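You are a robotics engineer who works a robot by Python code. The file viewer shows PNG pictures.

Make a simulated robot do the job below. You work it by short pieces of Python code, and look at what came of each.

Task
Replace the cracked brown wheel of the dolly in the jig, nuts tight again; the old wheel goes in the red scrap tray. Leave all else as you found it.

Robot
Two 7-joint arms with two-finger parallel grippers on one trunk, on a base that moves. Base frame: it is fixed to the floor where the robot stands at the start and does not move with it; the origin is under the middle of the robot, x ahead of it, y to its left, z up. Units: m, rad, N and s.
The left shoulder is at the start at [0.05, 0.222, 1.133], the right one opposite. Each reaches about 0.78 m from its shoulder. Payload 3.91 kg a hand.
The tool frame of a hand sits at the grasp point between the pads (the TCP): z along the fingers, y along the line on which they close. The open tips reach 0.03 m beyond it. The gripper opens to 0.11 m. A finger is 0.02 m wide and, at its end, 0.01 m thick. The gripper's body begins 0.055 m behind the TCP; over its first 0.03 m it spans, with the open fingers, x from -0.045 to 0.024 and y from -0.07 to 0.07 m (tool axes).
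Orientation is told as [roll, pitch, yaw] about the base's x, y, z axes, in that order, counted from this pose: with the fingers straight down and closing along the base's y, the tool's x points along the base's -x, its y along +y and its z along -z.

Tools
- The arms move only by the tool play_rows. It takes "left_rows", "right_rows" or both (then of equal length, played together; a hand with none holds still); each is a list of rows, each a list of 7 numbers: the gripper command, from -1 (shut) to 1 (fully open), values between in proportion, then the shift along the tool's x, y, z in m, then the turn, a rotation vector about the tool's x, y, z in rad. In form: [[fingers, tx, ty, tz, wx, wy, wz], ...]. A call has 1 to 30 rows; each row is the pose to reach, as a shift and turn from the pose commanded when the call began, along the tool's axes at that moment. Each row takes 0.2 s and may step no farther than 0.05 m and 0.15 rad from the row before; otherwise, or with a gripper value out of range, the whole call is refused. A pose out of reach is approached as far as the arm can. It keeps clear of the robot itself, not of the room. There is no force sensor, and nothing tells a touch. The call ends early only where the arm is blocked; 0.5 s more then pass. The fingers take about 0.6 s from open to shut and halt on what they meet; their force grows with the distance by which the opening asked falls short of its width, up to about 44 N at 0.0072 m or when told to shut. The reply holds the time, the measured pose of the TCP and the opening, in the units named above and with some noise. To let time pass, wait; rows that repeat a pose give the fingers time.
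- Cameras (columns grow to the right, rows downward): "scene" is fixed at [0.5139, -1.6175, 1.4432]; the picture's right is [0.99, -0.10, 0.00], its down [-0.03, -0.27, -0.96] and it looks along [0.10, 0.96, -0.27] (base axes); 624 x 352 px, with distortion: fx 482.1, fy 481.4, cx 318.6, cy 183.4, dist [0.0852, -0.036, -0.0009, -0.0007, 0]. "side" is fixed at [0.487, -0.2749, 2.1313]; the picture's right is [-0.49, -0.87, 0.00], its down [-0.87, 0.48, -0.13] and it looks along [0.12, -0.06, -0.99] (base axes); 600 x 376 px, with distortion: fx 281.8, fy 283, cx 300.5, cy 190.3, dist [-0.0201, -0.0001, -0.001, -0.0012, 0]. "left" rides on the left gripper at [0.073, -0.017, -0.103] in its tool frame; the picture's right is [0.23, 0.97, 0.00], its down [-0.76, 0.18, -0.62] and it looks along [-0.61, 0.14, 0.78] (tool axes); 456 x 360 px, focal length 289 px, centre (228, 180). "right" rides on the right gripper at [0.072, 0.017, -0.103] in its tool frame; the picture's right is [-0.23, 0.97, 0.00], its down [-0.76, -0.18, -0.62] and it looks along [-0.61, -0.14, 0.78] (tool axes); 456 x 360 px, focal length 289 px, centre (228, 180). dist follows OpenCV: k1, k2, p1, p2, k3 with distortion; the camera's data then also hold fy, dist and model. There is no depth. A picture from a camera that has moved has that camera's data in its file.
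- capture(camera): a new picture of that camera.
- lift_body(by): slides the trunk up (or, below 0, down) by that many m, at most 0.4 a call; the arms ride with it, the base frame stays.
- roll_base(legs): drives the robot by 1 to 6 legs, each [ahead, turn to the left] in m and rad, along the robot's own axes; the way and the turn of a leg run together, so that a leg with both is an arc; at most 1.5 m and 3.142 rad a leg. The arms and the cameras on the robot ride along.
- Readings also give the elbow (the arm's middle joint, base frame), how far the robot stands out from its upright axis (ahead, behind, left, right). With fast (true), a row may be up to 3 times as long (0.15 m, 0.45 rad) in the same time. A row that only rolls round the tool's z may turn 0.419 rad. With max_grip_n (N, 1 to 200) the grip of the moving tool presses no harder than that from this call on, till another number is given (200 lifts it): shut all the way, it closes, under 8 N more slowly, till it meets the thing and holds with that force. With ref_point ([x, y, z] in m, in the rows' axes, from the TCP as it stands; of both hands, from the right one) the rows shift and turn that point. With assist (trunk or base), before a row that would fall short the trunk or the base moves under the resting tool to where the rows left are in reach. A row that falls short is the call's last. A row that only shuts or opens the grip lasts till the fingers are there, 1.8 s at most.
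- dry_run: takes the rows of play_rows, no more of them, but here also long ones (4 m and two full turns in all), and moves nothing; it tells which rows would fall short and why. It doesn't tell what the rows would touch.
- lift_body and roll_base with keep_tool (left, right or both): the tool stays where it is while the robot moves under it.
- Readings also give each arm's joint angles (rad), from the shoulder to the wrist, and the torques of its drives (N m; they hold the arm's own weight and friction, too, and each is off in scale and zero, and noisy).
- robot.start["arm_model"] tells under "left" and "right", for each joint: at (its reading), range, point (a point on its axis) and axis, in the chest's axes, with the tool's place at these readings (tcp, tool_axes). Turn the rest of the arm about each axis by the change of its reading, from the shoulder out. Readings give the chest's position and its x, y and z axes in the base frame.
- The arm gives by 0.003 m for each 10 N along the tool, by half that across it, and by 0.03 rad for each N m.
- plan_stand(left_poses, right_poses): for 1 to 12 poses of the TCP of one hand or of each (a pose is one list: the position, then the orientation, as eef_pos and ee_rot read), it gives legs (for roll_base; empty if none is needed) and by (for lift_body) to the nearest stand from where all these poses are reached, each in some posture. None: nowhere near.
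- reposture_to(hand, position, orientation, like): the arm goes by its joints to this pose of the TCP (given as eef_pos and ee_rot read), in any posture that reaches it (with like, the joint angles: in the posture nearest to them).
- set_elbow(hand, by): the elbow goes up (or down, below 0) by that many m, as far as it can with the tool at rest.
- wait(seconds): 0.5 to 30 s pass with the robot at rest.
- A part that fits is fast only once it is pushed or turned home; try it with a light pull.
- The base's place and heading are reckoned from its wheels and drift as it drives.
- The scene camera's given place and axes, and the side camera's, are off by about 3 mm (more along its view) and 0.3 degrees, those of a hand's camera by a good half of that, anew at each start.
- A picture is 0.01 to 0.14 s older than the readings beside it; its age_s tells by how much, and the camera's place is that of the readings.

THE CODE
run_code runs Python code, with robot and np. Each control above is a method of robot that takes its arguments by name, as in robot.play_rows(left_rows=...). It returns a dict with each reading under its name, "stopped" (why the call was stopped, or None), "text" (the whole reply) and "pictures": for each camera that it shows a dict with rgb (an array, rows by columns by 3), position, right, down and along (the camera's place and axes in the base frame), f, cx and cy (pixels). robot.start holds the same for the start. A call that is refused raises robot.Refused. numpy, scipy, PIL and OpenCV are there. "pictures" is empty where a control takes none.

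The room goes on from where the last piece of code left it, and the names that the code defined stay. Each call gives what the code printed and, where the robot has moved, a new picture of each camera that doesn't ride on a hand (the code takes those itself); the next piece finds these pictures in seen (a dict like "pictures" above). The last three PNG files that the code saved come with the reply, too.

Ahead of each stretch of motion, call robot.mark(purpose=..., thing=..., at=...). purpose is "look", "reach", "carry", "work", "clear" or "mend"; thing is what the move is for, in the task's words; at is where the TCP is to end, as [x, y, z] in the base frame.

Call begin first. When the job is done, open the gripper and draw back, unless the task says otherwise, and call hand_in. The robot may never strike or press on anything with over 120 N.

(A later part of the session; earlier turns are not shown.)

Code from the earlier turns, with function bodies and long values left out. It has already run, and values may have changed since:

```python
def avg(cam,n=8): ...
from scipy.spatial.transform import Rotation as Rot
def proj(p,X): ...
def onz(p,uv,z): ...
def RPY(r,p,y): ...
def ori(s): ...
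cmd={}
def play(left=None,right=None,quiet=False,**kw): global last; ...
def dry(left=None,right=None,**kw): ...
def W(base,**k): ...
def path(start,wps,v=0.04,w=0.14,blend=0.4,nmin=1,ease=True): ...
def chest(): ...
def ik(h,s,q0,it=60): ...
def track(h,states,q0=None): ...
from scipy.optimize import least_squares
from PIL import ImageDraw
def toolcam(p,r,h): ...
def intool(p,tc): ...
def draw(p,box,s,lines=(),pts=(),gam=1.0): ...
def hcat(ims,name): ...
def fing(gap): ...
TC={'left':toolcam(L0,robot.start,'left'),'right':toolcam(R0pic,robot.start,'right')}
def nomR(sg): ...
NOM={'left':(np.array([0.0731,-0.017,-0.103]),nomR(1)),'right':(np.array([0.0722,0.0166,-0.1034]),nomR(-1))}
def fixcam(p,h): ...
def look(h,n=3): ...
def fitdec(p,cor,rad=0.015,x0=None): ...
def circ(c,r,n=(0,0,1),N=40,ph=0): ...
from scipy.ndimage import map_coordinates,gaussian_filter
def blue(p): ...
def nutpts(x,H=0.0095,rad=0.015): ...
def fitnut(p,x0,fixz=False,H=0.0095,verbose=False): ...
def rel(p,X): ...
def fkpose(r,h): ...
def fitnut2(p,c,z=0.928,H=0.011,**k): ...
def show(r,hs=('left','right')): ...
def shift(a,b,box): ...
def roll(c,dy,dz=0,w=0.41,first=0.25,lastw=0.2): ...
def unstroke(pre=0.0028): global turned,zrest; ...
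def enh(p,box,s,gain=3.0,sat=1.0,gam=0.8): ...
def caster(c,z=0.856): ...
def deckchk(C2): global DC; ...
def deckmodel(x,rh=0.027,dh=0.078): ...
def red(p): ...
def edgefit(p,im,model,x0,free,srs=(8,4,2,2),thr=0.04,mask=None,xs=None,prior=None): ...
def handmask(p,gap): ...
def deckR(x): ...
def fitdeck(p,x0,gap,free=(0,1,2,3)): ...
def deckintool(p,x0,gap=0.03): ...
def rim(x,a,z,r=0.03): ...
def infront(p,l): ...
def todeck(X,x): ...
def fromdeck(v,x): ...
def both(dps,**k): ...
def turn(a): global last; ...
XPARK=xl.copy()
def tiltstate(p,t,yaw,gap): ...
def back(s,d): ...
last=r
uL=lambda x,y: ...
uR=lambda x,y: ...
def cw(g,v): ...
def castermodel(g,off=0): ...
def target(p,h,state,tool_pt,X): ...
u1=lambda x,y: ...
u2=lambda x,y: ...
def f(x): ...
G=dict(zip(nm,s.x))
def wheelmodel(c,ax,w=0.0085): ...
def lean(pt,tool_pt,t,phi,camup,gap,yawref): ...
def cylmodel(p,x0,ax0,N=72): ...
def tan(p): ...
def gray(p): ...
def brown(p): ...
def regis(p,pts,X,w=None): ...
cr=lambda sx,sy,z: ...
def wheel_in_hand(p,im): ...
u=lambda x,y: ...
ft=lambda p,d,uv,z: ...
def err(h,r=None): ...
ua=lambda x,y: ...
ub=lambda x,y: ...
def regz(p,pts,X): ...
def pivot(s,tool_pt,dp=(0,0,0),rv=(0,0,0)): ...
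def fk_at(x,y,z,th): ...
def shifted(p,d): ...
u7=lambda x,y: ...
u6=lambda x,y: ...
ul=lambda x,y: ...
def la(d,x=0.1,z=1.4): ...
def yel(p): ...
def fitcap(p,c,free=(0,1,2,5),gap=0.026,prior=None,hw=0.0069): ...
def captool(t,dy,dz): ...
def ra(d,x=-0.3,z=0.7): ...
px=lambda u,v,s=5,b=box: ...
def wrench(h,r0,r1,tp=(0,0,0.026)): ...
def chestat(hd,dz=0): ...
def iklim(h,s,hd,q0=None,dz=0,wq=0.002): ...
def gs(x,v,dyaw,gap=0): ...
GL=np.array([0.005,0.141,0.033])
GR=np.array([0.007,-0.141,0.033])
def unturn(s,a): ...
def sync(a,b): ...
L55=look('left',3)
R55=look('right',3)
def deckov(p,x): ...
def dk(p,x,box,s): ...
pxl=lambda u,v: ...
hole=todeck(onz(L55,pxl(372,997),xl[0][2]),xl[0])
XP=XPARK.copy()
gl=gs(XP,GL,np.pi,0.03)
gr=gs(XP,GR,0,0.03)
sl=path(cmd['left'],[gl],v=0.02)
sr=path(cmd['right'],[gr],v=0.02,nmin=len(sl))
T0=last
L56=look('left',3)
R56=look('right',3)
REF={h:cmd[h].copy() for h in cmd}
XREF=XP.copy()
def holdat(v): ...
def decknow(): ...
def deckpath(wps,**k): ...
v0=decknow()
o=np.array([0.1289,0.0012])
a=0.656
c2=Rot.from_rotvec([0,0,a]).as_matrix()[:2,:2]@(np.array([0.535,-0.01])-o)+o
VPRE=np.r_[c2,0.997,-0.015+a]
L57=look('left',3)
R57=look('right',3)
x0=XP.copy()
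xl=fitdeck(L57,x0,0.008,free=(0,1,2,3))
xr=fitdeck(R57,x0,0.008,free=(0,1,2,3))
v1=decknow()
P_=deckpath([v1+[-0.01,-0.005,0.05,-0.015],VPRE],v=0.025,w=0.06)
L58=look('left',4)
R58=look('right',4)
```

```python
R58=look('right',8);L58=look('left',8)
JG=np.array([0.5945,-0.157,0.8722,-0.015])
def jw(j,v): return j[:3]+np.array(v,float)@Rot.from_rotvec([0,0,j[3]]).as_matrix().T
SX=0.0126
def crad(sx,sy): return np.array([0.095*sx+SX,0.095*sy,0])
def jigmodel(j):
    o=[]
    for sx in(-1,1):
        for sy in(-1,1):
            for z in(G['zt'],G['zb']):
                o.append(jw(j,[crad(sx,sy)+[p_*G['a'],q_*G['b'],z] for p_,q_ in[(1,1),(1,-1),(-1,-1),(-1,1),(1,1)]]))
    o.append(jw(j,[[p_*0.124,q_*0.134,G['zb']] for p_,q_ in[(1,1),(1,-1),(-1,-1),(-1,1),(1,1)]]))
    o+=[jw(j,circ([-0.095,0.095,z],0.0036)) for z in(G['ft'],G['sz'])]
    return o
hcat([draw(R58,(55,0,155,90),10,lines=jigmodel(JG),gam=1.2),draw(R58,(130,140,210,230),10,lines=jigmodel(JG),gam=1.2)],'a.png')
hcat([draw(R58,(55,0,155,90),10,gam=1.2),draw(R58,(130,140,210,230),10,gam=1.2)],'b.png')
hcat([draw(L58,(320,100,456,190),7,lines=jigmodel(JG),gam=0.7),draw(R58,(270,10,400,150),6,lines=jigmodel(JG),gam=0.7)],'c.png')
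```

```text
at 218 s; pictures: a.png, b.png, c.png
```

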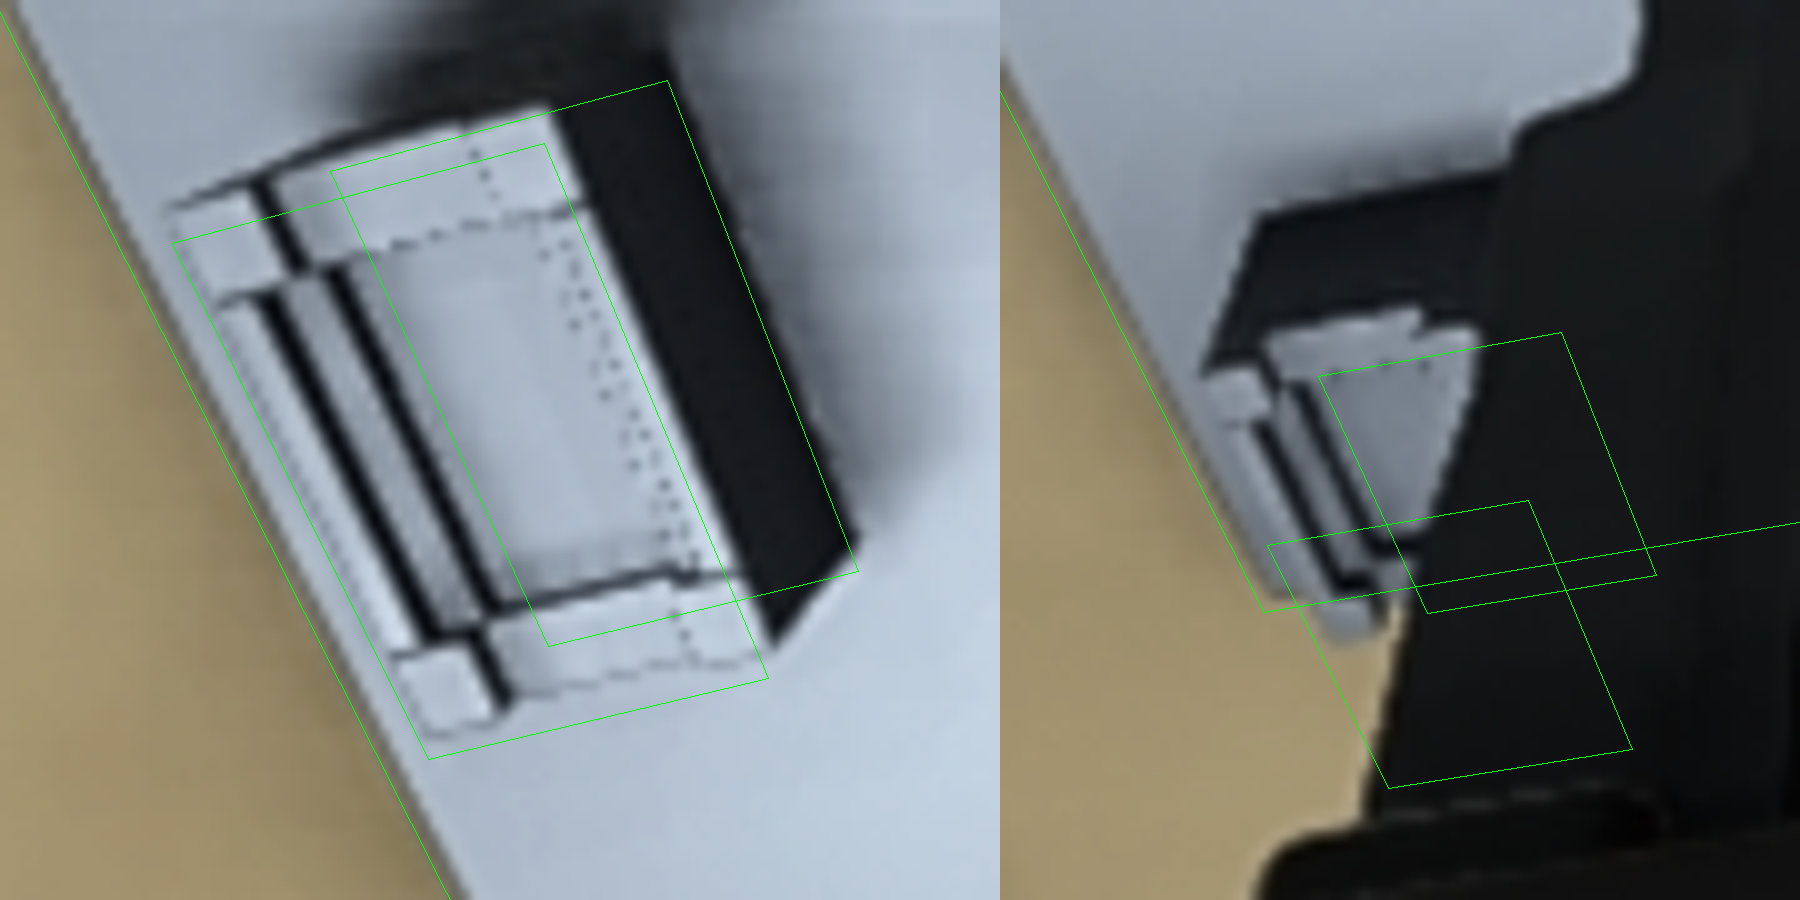

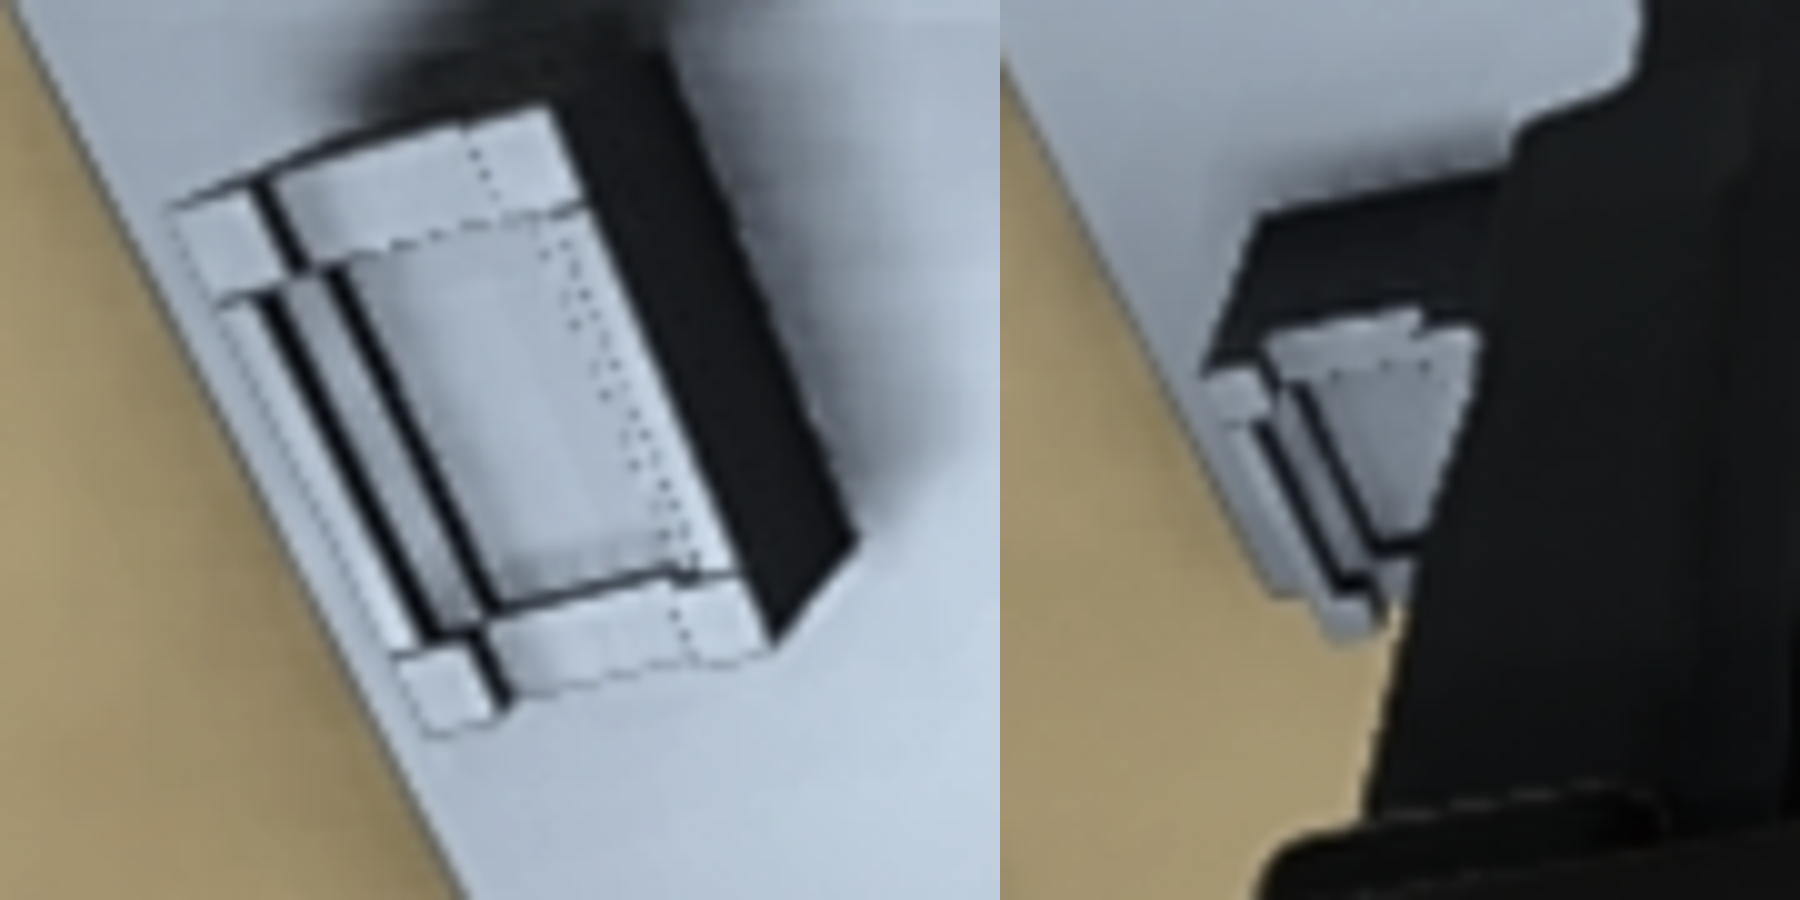

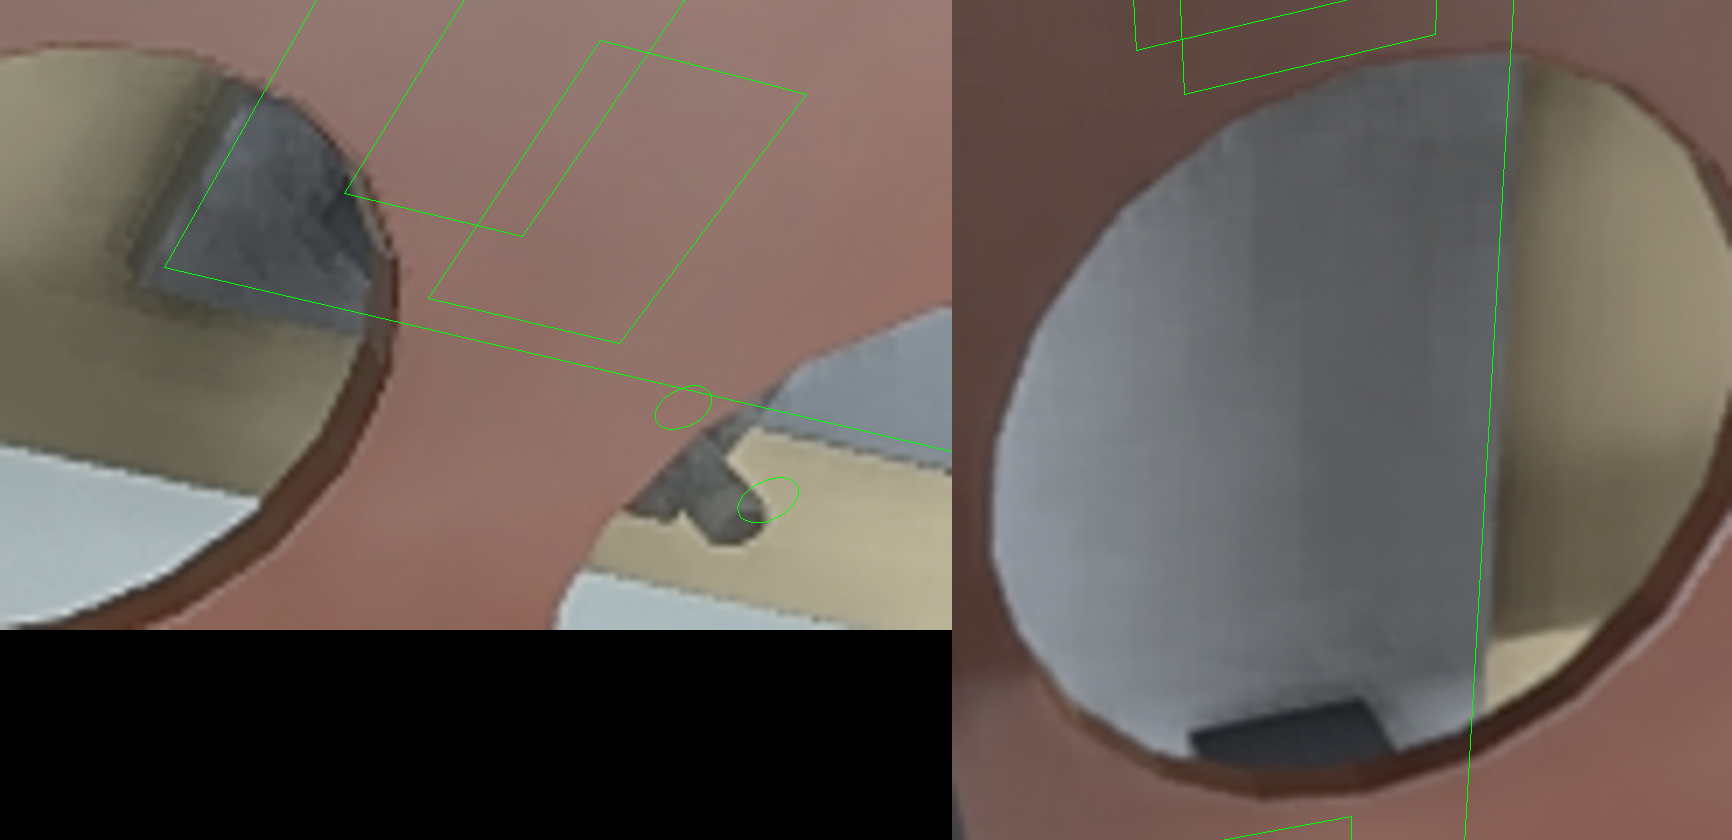

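```python
def crad(sx,sy): return np.array([(0.095-SX)*sx,0.095*sy,0])
def edges(p,im,model,x,sr=2,thr=0.04,mask=None):
    im=gaussian_filter(im,0.5);A,B,T=model(x);a=proj(p,A);b=proj(p,B);t=proj(p,T)-a;t/=np.linalg.norm(t,axis=1)[:,None]
    n=np.c_[t[:,1],-t[:,0]];n*=np.sign(((b-a)*n).sum(1))[:,None];idx=[];Q_=[]
    for i in range(len(a)):
        if not(3<a[i,0]<im.shape[1]-4 and 3<a[i,1]<im.shape[0]-4):continue
        if mask is not None and not mask[int(a[i,1]),int(a[i,0])]:continue
        ss=np.arange(-sr-1,sr+1.01,0.25);Q=a[i]+np.outer(ss,n[i])
        pr=map_coordinates(im,[Q[:,1],Q[:,0]],order=1,mode='nearest');gr=pr[6:]-pr[:-6];k=gr.argmax()
        if gr[k]>thr:
            wv=np.clip(gr-0.6*gr[k],0,None)*(abs(np.arange(len(gr))-k)<6)
            idx.append(i);Q_.append(a[i]+n[i]*(wv@ss[3:-3])/wv.sum())
    return np.array(idx),np.array(Q_),n[idx]
def deckedges(p,x0):
    an=np.linspace(0,2*np.pi,48,endpoint=False);u=np.c_[np.cos(an),np.sin(an),0*an];tt=np.c_[-np.sin(an),np.cos(an),0*an]
    ds=np.array([(0,0,0),(1,0,0),(-1,0,0),(0,1,0),(0,-1,0)],float);cam=todeck(p['position'],x0)
    low=np.concatenate([((d*x0[7]+u*x0[6]-cam)*u).sum(1)>0 for d in ds])
    uu=np.tile(u,(5,1));T=np.tile(tt,(5,1));dd=np.repeat(ds,48,0)
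    sg=1 if p['h']=='left' else -1;xs_=np.linspace(-0.1,0.1,60)
    zr=-0.0044 if abs(cam[1])>0.145 else 0.02
    Rr=np.c_[xs_,np.full(60,sg*0.145),np.full(60,zr)]
    def model(x):
        A=np.vstack([dd*x[7]+uu*x[6]-np.outer(low,[0,0,x[8]]),Rr]);Rm=deckR(x)
        B=A+np.vstack([uu,np.tile([0,-sg,0],(60,1))])*1e-3;T_=A+np.vstack([T,np.tile([1,0,0],(60,1))])*1e-3
        return [a@Rm.T+x[:3] for a in(A,B,T_)]
    return model
def fitdeck2(p,x0,free=(0,1,2,3,4,5)):
    return edgefit(p,red(p),deckedges(p,x0),x0,list(free),srs=(5,3,2,2),mask=handmask(p,0.008),xs=[1e-3]*3+[.01]*3+[1e-3]*3)
x0=XP.copy();x0[:4]=decknow();x0[0]+=0.002;x0[1]-=0.001
for p in(L58,R58):
    for fr in[(0,1,2,3),(0,1,2,3,4,5)]:
        x,e,n=fitdeck2(p,x0,fr);print(p['h'],x[:6],e,n,todeck(p['P'],x),'tool rot in deck',Rot.from_matrix(deckR(x).T@p['R']@ori(np.r_[0,0,0,0,0,np.pi if p['h']=='left' else 0,0]).T).as_rotvec())
    print(p['P']-cmd[p['h']][:3],Rot.from_matrix(p['R']@ori(cmd[p['h']]).T).as_rotvec())
print(TC,NOM)
```

```text
left [ 0.5324 -0.0075  0.9939 -0.012   0.      0.    ] 0.45 89 [0.0047 0.1431 0.0367] tool rot in deck [ 0.002  -0.0043  0.0105]
left [ 0.5321 -0.0082  0.9933 -0.0054 -0.0234  0.0106] 0.28 89 [0.0055 0.1429 0.0407] tool rot in deck [ 0.0254 -0.0148  0.0039]
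[-0.0006 -0.0014  0.0006] [ 0.0019 -0.0043 -0.0004]
right [ 0.5381 -0.0062  0.9955 -0.0261  0.      0.    ] 0.42 58 [ 0.0094 -0.1406  0.0329] tool rot in deck [-0.002   0.0065  0.0232]
right [ 0.5385 -0.0062  0.9963 -0.0302  0.0137  0.0078] 0.39 58 [ 0.0092 -0.1401  0.034 ] tool rot in deck [-0.0156 -0.0015  0.0272]
[ 0.0027 -0.0019 -0.0016] [-0.0019  0.0066 -0.0018]
{'left': (array([ 0.0728, -0.0165, -0.1028]), array([[ 0.2294, -0.7606, -0.6073],
       [ 0.9733,  0.18  ,  0.1422],
       [ 0.0011, -0.6238,  0.7816]])), 'right': (array([ 0.0708,  0.0161, -0.1027]), array([[-0.2284, -0.7609, -0.6073],
       [ 0.9736, -0.1789, -0.142 ],
       [-0.0006, -0.6237,  0.7817]]))} {'left': (array([ 0.0731, -0.017 , -0.103 ]), array([[ 0.2272, -0.7612, -0.6074],
       [ 0.9738,  0.1776,  0.1417],
       [ 0.    , -0.6237,  0.7817]])), 'right': (array([ 0.0722,  0.0166, -0.1034]), array([[-0.2272, -0.7612, -0.6074],
       [ 0.9738, -0.1776, -0.1417],
       [-0.    , -0.6237,  0.7817]]))}
at 218 s; pictures: none, as the robot has not moved
```

```python
def nomdeck(p,v):
    Rd=p['R']@ori(np.r_[0,0,0,0,0,np.pi if p['h']=='left' else 0,0]).T
    x=XP.copy();x[:3]=p['P']-Rd@np.array(v)
    x[3:6]=least_squares(lambda w:Rot.from_matrix(deckR(np.r_[0,0,0,w])@Rd.T).as_rotvec(),[np.arctan2(Rd[1,0],Rd[0,0]),0,0]).x
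    return x
def showedges(p,x,box,s):
    m=deckedges(p,x);idx,Q,n=edges(p,red(p),m,x,sr=3,mask=handmask(p,0.008))
    im=draw(p,box,s,lines=deckmodel(x,0.0297,0.085)+[rim(x,0.145,0.02),rim(x,0.137,0.02),rim(x,0.145,-0.0044)],gam=0.7);d=ImageDraw.Draw(im)
    for u,v in Q:
        u=(u-box[0]+0.5)*s-0.5;v=(v-box[1]+0.5)*s-0.5;d.ellipse([u-2,v-2,u+2,v+2],fill=(0,0,255))
    return im
showedges(L58,nomdeck(L58,[0.0045,0.141,0.0345]),(200,0,456,270),6).save('a.png')
showedges(R58,nomdeck(R58,[0.0085,-0.141,0.033]),(170,0,456,200),6).save('b.png')
```

```text
at 218 s; pictures: a.png, b.png
```

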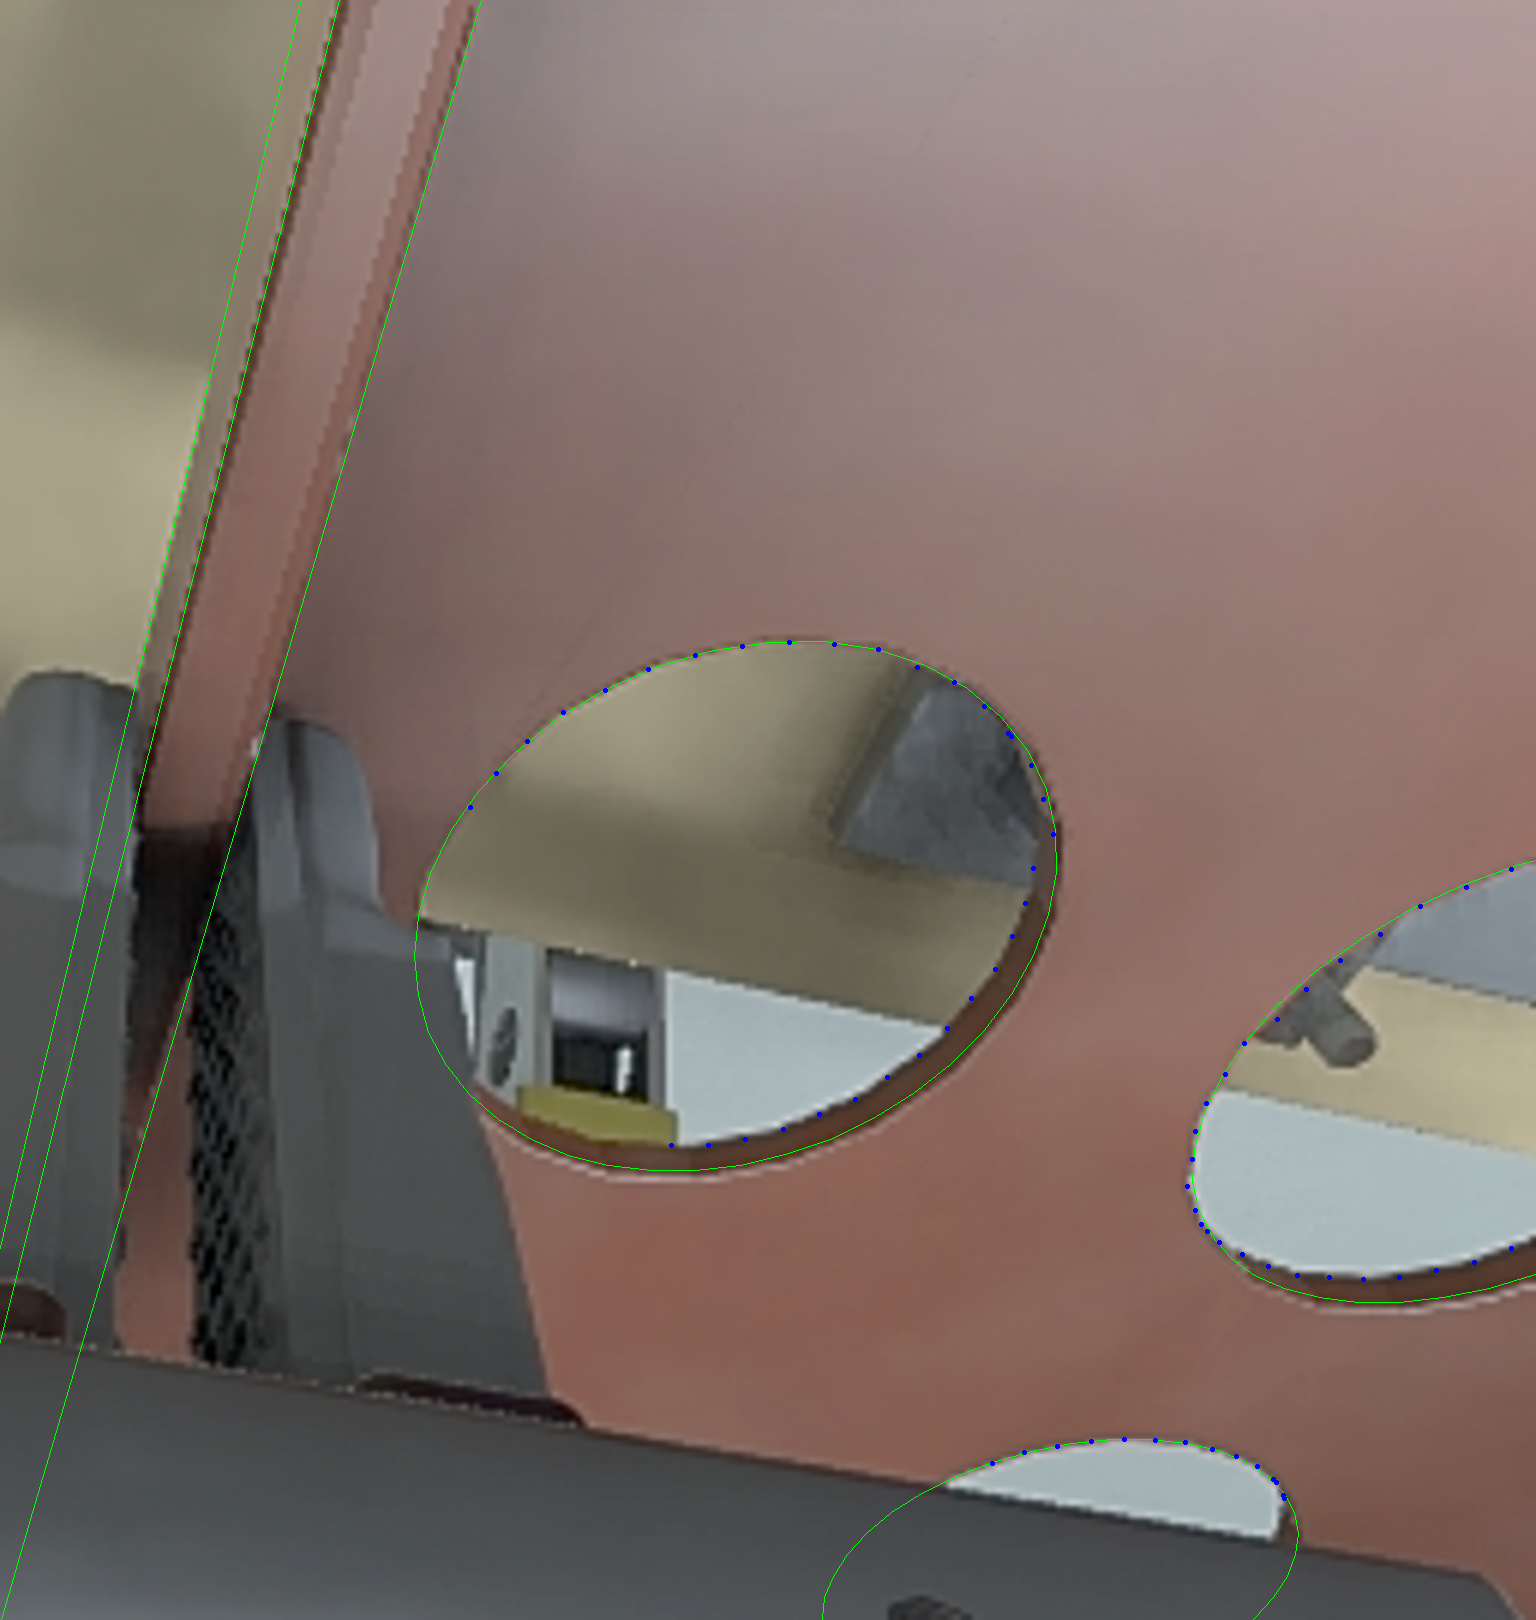

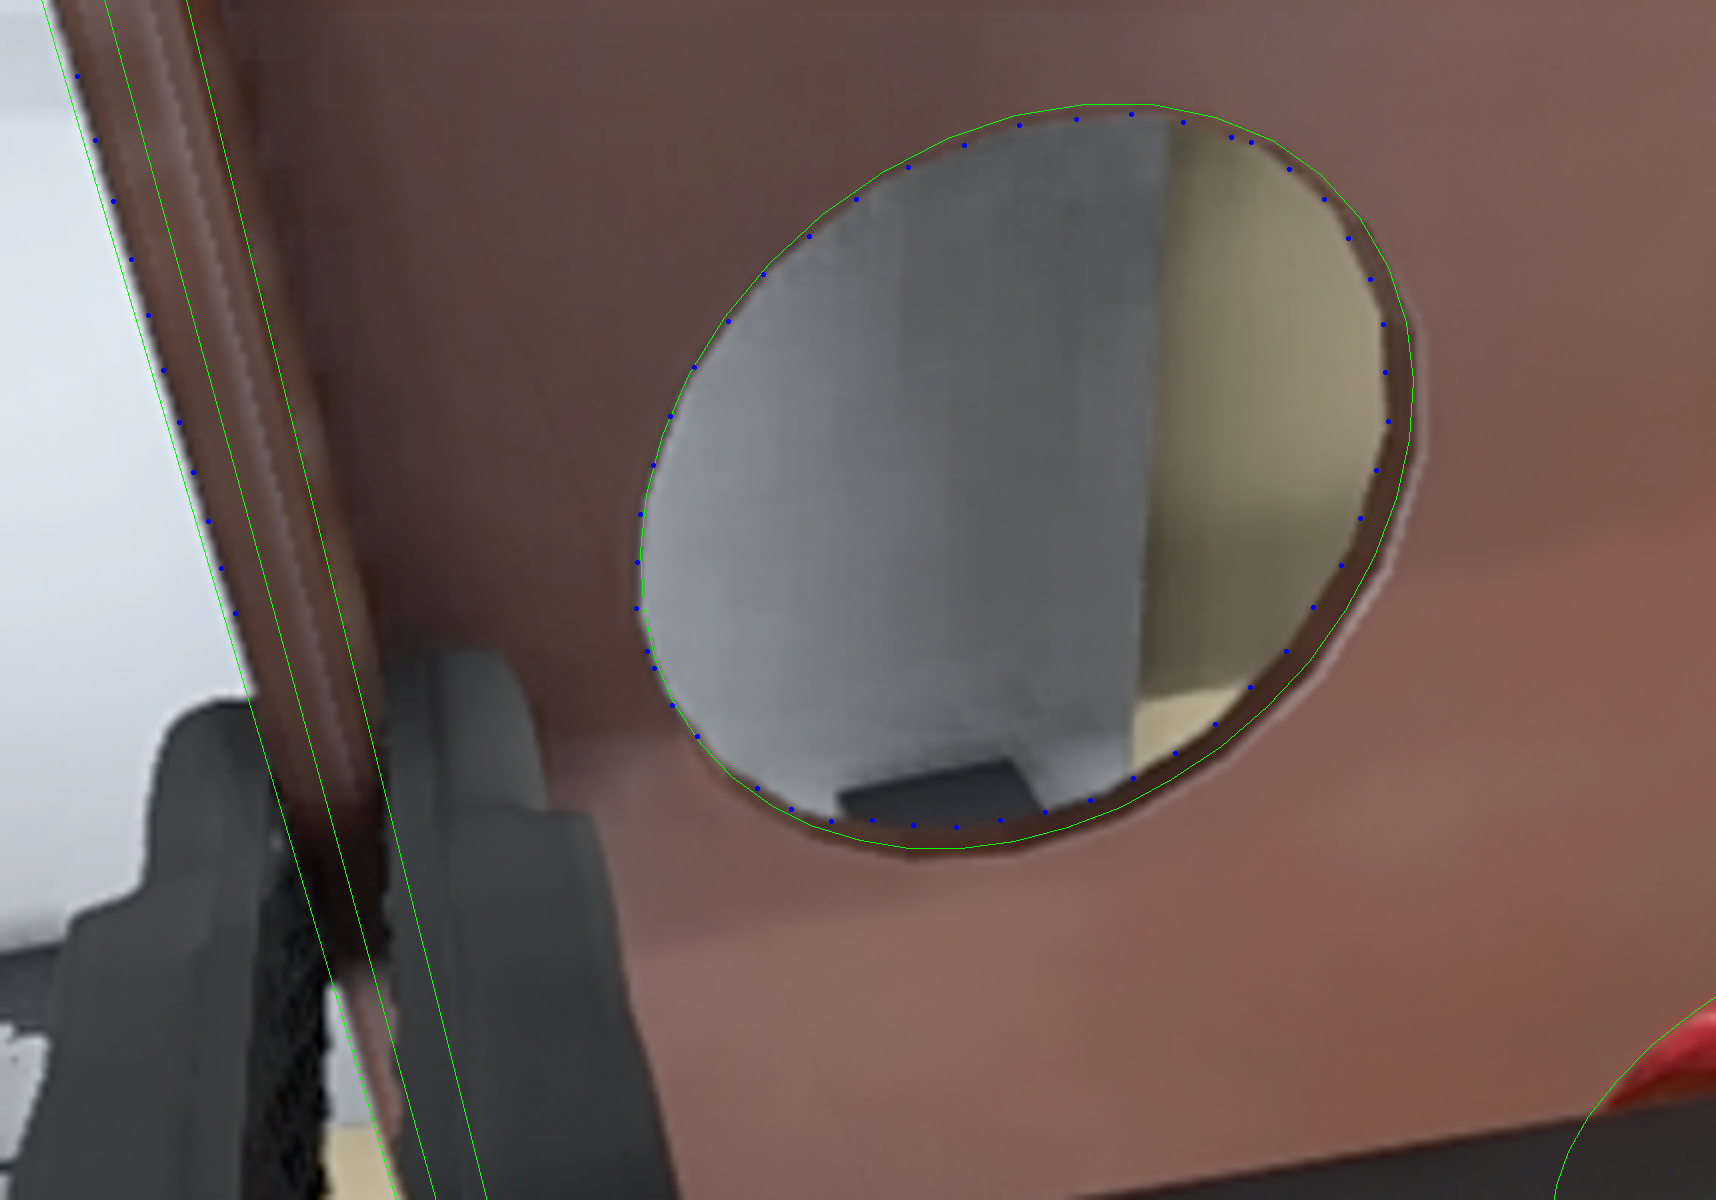

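```python
def edge2(p,a,n,sr=2.5,mind=14):
    "half-contrast edge along n near a; returns offsets (nan if none) and contrast"
    im=p['rgb'].astype(float);out=np.full(len(a),np.nan);con=np.zeros(len(a))
    ss=np.arange(-sr-2,sr+2.01,0.25)
    for i in range(len(a)):
        if not(4<a[i,0]<im.shape[1]-5 and 3<a[i,1]<im.shape[0]-5):continue
        t=np.array([-n[i,1],n[i,0]]);pr=0
        for k in(-1,0,1):
            Q=a[i]+np.outer(ss,n[i])+t*k*0.8
            pr=pr+np.stack([map_coordinates(im[...,c],[Q[:,1],Q[:,0]],order=1,mode='nearest') for c in range(3)],1)/3
        gr=np.linalg.norm(pr[6:]-pr[:-6],axis=1);sc=ss[3:-3];g2=gr*(abs(sc)<=sr);k=g2.argmax()
        if gr[k]<mind or abs(sc[k])>=sr:continue
        wv=np.clip(gr-0.6*gr[k],0,None)*(abs(np.arange(len(gr))-k)<6)
        out[i]=wv@sc/wv.sum();con[i]=gr[k]
    return out,con
def normals(p,A,T):
    a=proj(p,A);t=proj(p,T)-a;t/=np.linalg.norm(t,axis=1)[:,None];return a,np.c_[t[:,1],-t[:,0]]
def campert(p,d):
    "camera shifted by d[:3], turned by d[3:] about the TCP"
    Rm=Rot.from_rotvec(d[3:]).as_matrix();q=dict(p);q['position']=Rm@(p['position']-p['P'])+p['P']+d[:3]
    for k in('right','down','along'):q[k]=Rm@p[k]
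    q['P']=p['P']+d[:3];q['R']=Rm@p['R'];return q
SH=np.array([0.0298,0.085,-0.0006,-0.0042,0.1438,0.145])  # r, spacing, z upper edge, z lower edge, rim top outer, rim bottom outer
AN=np.linspace(0,2*np.pi,72,endpoint=False);UU=np.c_[np.cos(AN),np.sin(AN),0*AN];TT=np.c_[-np.sin(AN),np.cos(AN),0*AN]
DS=np.array([(0,0,0),(1,0,0),(-1,0,0),(0,1,0),(0,-1,0)],float)
def deckpts(p,x0):
    cam=todeck(p['position'],x0);uu=np.tile(UU,(5,1));dd=np.repeat(DS,72,0);T=np.tile(TT,(5,1))
    v=dd*0.085+uu*0.03-cam;cs=(v*uu).sum(1)/abs(cam[2]);low=cs>0
    ok=(cs<-0.05)|(cs>0.35)
    sg=1 if p['h']=='left' else -1;xs_=np.linspace(-0.11,0.11,70);outside=abs(cam[1])>0.146
    def f(sh):
        A=dd*sh[1]+uu*sh[0]+np.outer(np.where(low,sh[3],sh[2]),[0,0,1])
        Rr=np.c_[xs_,np.full(70,sg*(sh[5] if outside else sh[4])),np.full(70,-0.004 if outside else 0.02)]
        return np.vstack([A,Rr])
    return f,np.vstack([T,np.tile([1.,0,0],(70,1))]),np.r_[ok,np.ones(70,bool)]
def wd(A,x): return A@deckR(x).T+x[:3]
def deckobs(p,x,gap=0.008,sh=None,sr=2.5):
    f,T,ok=deckpts(p,x);A=f(SH if sh is None else sh);a,n=normals(p,wd(A,x),wd(A+T*1e-3,x))
    m=handmask(p,gap);ins=(a[:,0]>4)&(a[:,0]<451)&(a[:,1]>3)&(a[:,1]<355)&(((wd(A,x)-p['position'])@p['along'])>0.02)
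    ins[ins]&=m[a[ins,1].astype(int),a[ins,0].astype(int)];idx=np.where(ins&ok)[0]
    o,c=edge2(p,a[idx],n[idx],sr);g=np.isfinite(o);idx=idx[g]
    return dict(f=f,idx=idx,Q=a[idx]+n[idx]*o[g,None],n=n[idx])
def dres(p,x,ob,sh): return ((proj(p,wd(ob['f'](sh)[ob['idx']],x))-ob['Q'])*ob['n']).sum(1)
pics=[(L55,fitdeck(L55,XPARK,0.03)[0],0.03),(R55,fitdeck(R55,XPARK,0.03)[0],0.03),(L57,nomdeck(L57,[0.0045,0.141,0.0345]),0.008),(R57,nomdeck(R57,[0.009,-0.141,0.033]),0.008),(L58,nomdeck(L58,[0.0045,0.141,0.0345]),0.008),(R58,nomdeck(R58,[0.009,-0.141,0.033]),0.008)]
xsol=[x[:6].copy() for _,x,_ in pics];sh=SH.copy()
for sr in(2.5,1.5):
    obs=[deckobs(p,xsol[i],g,sh,sr) for i,(p,x,g) in enumerate(pics)]
    def F(z):
        sh=z[:6];o=[(sh-SH)/[3e-4,3e-4,5e-4,5e-4,1e-3,5e-4]*0.3]
        for i,(p,x,g) in enumerate(pics):
            xi=z[6+6*i:12+6*i];o.append(dres(p,xi,obs[i],sh)*0.6);o.append((xi[4:6]-(0 if i<2 else x[4:6]))/(0.003 if i<2 else 0.008)*0.3)
        return np.concatenate(o)
    so=least_squares(F,np.r_[sh,np.concatenate(xsol)],loss='soft_l1',f_scale=0.3,x_scale=np.r_[[1e-3]*6,np.tile([1e-3]*3+[1e-2]*3,6)])
    sh=so.x[:6];xsol=list(so.x[6:].reshape(-1,6))
print(sh)
for i,(p,x,g) in enumerate(pics):
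    xi=xsol[i];r_=dres(p,xi,obs[i],sh)
    print(p['h'],xi,len(r_),np.median(abs(r_)).round(2),todeck(p['P'],xi),Rot.from_matrix(deckR(xi).T@p['R']@ori(np.r_[0,0,0,0,0,np.pi if p['h']=='left' else 0,0]).T).as_rotvec())
```

```text
[ 0.0299  0.0849  0.0004 -0.0047  0.1449  0.1448]
left [ 0.5718  0.3028  0.8726  0.7989 -0.0001  0.0005] 156 0.18 [0.0029 0.1327 0.0953] [ 0.0036 -0.0079 -0.0062]
right [ 0.5728  0.3047  0.872   0.7998  0.0045 -0.0008] 123 0.09 [ 0.0045 -0.1481  0.0946] [-0.0009  0.0036 -0.0124]
left [ 0.5735  0.3027  0.8912  0.7996 -0.0034  0.0013] 103 0.17 [0.0045 0.1407 0.0354] [ 0.0078 -0.0078 -0.0001]
right [ 0.5731  0.302   0.8885  0.7992 -0.0001 -0.0142] 59 0.17 [ 0.0084 -0.1415  0.0325] [ 0.0123  0.0141 -0.0034]
left [ 0.5342 -0.0052  0.9959 -0.0037  0.0022 -0.0008] 102 0.15 [0.0041 0.1408 0.0343] [-0.0003 -0.0035  0.0022]
right [ 0.5367 -0.006   0.9948 -0.006   0.0022  0.0003] 61 0.17 [ 0.0079 -0.1409  0.0339] [-0.004   0.0062  0.0031]
at 218 s; pictures: none, as the robot has not moved
```

```python
SH=np.array([0.0299,0.085,0.0002,-0.0048,0.1449,0.1449])
def meanpose(p,r=None):
    "picture pose averaged with the last readings"
    r=r or last;h=p['h'];Pf,Rf=fkpose(r,h);Pe=np.array(r[h+'_eef_pos']);Re=RPY(*r[h+'_ee_rot'])
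    dP=(Pf+Pe+p['P'])/3-p['P'];dw=(Rot.from_matrix(Rf@p['R'].T).as_rotvec()+Rot.from_matrix(Re@p['R'].T).as_rotvec())/3
    return campert(p,np.r_[dP,dw])
JS=np.array([0.124,0.134,0.0824,G['a'],G['b'],G['zt'],G['zb']]);JSs=np.array([1e-3,1e-3,4e-4,2e-4,2e-4,4e-4,4e-4])
def jp(js,kind,sx=0,sy=0,p_=0,q_=0,t=0):
    if kind=='ct':return np.array([js[2]*sx+p_*js[3],0.095*sy+q_*js[4],js[5]])
    if kind=='cb':return np.array([js[2]*sx+p_*js[3],0.095*sy+q_*js[4],js[6]])
    if kind=='pl':return np.array([sx*js[0],sy*js[1],js[6]])
    if kind=='stud':return np.array([-0.095,0.095,G['sz']])
def bundle(PL,PR,x0,j0,pts,lines,jprior=None,gprior=None,show_=True):
    "pts: (hand, uv, sigma, args); lines: (hand, uv, sigma, args1, args2)"
    P0={'left':PL,'right':PR}
    ob={h:deckobs(P0[h],nomdeck(P0[h],GV[h]),0.008,SH,2.5) for h in P0}
    def parts(z):
        x,j,js=z[:6],z[6:10],z[22:29];P1={'left':campert(PL,z[10:16]),'right':campert(PR,z[16:22])};o={}
        for h in P1:
            o['d'+h]=dres(P1[h],x,ob[h],SH)/0.5
            w=Rot.from_matrix(deckR(x).T@P1[h]['R']@ori(np.r_[0,0,0,0,0,np.pi if h=='left' else 0,0]).T).as_rotvec()
            o['g'+h]=np.r_[w/[0.005,0.008,0.004],(todeck(P1[h]['P'],x)-GV[h])/[0.001,0.0004,0.001]]
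        o['cam']=z[10:22]/np.tile([7e-4]*3+[0.002]*3,2);o['js']=(js-JS)/JSs
        o['pts']=np.concatenate([(proj(P1[h],jw(j,[jp(js,*a)]))[0]-uv)/s for h,uv,s,a in pts]) if pts else np.zeros(0)
        l=[]
        for h,uv,s,a1,a2 in lines:
            A,B=jp(js,*a1),jp(js,*a2);q=proj(P1[h],jw(j,[A,B]));t=q[1]-q[0];t/=np.linalg.norm(t);l.append(((uv-q[0])@[t[1],-t[0]])/s)
        o['lines']=np.array(l);o['jz']=np.array([(j[2]-0.8722)/0.001])
        if jprior is not None:o['jp']=(j-j0)/jprior
        return o
    z0=np.r_[x0[:6],j0,np.zeros(12),JS]
    so=least_squares(lambda z:np.concatenate(list(parts(z).values())),z0,loss='soft_l1',f_scale=1.5,x_scale=np.r_[[1e-3]*3,[5e-3]*3,[1e-3]*3,5e-3,np.tile([1e-3]*3+[5e-3]*3,2),[1e-3]*7])
    z=so.x;cov=np.linalg.inv(so.jac.T@so.jac)
    if show_:
        o=parts(z);print('deck',z[:6],'jig',z[6:10],'\ncam',(z[10:22]*1e3).round(1),'\njs',z[22:])
        for k in o:
            if k[0]!='d':print(k,o[k].round(1))
        Dm=np.zeros((4,len(z)));Dm[range(4),range(4)]=-1;Dm[range(4),range(6,10)]=1;Dm[0,5]=0.045;Dm[1,4]=-0.045
        print('jig - deck (at the forks)',(Dm@z*1e3).round(1),'sd',(np.sqrt(np.diag(Dm@cov@Dm.T))*1e3).round(2))
    return z
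GV={'left':np.array([0.0043,0.141,0.0346]),'right':np.array([0.0082,-0.141,0.0335])}
A1=lambda u,v:np.array(px(u,v,10,(55,0)));A2=lambda u,v:np.array(px(u-1000,v,10,(130,140)));A3=lambda u,v:np.array(px(u-952,v,6,(270,10)));A4=lambda u,v:np.array(px(u,v,7,(320,100)))
pts58=[('right',A1(166,210),.35,('ct',-1,-1,-1,-1)),('right',A1(549,102),.3,('ct',-1,-1,-1,1)),('right',A1(773,651),.3,('ct',-1,-1,1,1)),('right',A1(430,742),.35,('ct',-1,-1,1,-1)),('right',A1(862,541),.3,('cb',-1,-1,1,1)),
 ('right',A2(1203,372),.35,('ct',1,-1,-1,-1)),('right',A2(1333,648),.5,('ct',1,-1,1,-1)),('right',A2(1258,213),.35,('cb',1,-1,-1,-1)),('right',A2(1276,601),.6,('pl',1,-1)),
 ('right',A3(1187,732),.4,('cb',1,1,-1,-1)),('right',A3(1364,697),.4,('cb',1,1,-1,1)),
 ('left',A4(138,287),.6,('pl',-1,1)),('left',A4(733,522),.6,('stud',))]
ln58=[('right',A1(18,0),.3,('pl',-1,-1),('pl',1,-1)),('right',A1(466,895),.3,('pl',-1,-1),('pl',1,-1)),('right',A2(1003,62),.3,('pl',-1,-1),('pl',1,-1)),('right',A3(1521,70),.4,('pl',-1,1),('pl',1,1)),('right',A3(1485,700),.4,('pl',-1,1),('pl',1,1)),
 ('left',A4(760,427),.4,('pl',-1,1),('pl',-1,-1)),('left',A4(950,472),.4,('pl',-1,1),('pl',-1,-1))]
z58=bundle(meanpose(L58),meanpose(R58),np.r_[0.536,-0.006,0.9955,-0.004,0,0],JG,pts58,ln58)
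print(decknow())
```

```text
deck [ 0.5362 -0.0052  0.9956 -0.0044  0.0028 -0.0014] jig [ 0.5925 -0.154   0.8729 -0.0136] 
cam [ 0.1 -0.  -0.7 -0.4  1.3 -0.5 -0.1  0.   0.2  1.7 -0.5  0.7] 
js [ 0.1237  0.1338  0.0831  0.0217  0.0167 -0.0065 -0.0408]
gleft [-0.2 -0.4  0.6 -0.2 -0.3 -0.6]
gright [-0.5  0.7  0.3 -0.4 -0.1  0.2]
cam [ 0.1 -0.  -1.  -0.2  0.6 -0.2 -0.1  0.   0.4  0.9 -0.3  0.4]
js [-0.3 -0.2  1.7  0.5  0.3  1.1 -0.1]
pts [ 1.3 -0.8 -0.3  0.8  0.8 -0.3  0.4 -2.5  1.4  0.7 -0.7  2.  -0.1 -0.5  0.2 -0.4 -0.1 -0.2  0.2 -0.6  0.1 -0.1  1.  -0.1  0.3  1. ]
lines [1.6 0.1 0.  0.3 1.3 0.6 0.1]
jz [0.7]
jig - deck (at the forks) [  56.3 -148.9 -122.7   -9.1] sd [0.36 0.36 0.48 2.22]
[ 0.535  -0.0048  0.997  -0.001 ]
at 218 s; pictures: none, as the robot has not moved
```

```python
JS[2]=0.083
v=decknow();VH=np.array([v[0]+0.0563,v[1]-0.1489,0.9345,v[3]-0.0091])
robot.mark(purpose='carry',thing='dolly deck',at=holdat(VH+[0,0,-0.027,0])['left'][:3].tolist())
P_=deckpath([VH+[0,0,0.025,0],VH],v=0.025,w=0.06,blend=0.6)
print(len(P_['left']),dry(**P_))
play(**P_);TH=last
L59=look('left',6);R59=look('right',6);C59=avg('scene',4)
J=z58[6:10].copy()
def jigmodel(j,js=None):
    js=JS if js is None else js;o=[]
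    for sx in(-1,1):
        for sy in(-1,1):
            for k in('ct','cb'):o.append(jw(j,[jp(js,k,sx,sy,p_,q_) for p_,q_ in[(1,1),(1,-1),(-1,-1),(-1,1),(1,1)]]))
    o.append(jw(j,[jp(js,'pl',p_,q_) for p_,q_ in[(1,1),(1,-1),(-1,-1),(-1,1),(1,1)]]))
    return o
hcat([draw(L59,(0,0,456,360),2,gam=0.7),draw(R59,(0,0,456,360),2,gam=0.7)],'a.png')
hcat([draw(L59,(256,90,456,270),5,gam=0.5,lines=jigmodel(J)),draw(R59,(266,10,416,150),6,gam=0.5,lines=jigmodel(J))],'b.png')
draw(C59,(235,190,365,275),12,gam=0.7).save('c.png')
```

```text
9 every row is in reach
left t 220.2 cmd [ 0.597  -0.012   0.9675  0.      0.      3.1315  0.    ] 
    err mm [ 1.1 -2.6  1.1] fk [ 1.2 -2.5  1.4] rot err [ 0.005 -0.     0.001] [ 0.007  0.001 -0.001] gap 0.0074 
    q [1.862, 0.086, -1.885, 1.323, -1.215, 1.381, 1.131] tq [18.67, -0.53, 7.74, -1.85, 0.24, -0.63, -0.06]
right t 220.2 cmd [ 0.5961 -0.2941  0.9675  0.      0.     -0.0101  0.    ] 
    err mm [ 1.5 -3.  -2.2] fk [ 1.1 -2.2 -1.5] rot err [-0.001  0.008  0.001] [ 0.001  0.008 -0.002] gap 0.0076 
    q [1.529, 1.004, -1.424, 1.662, -1.578, 1.689, -2.459] tq [11.81, -0.65, 7.1, 0.79, 0.3, -0.26, 0.03]
at 224 s; pictures: scene, side, a.png, b.png, c.png
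```

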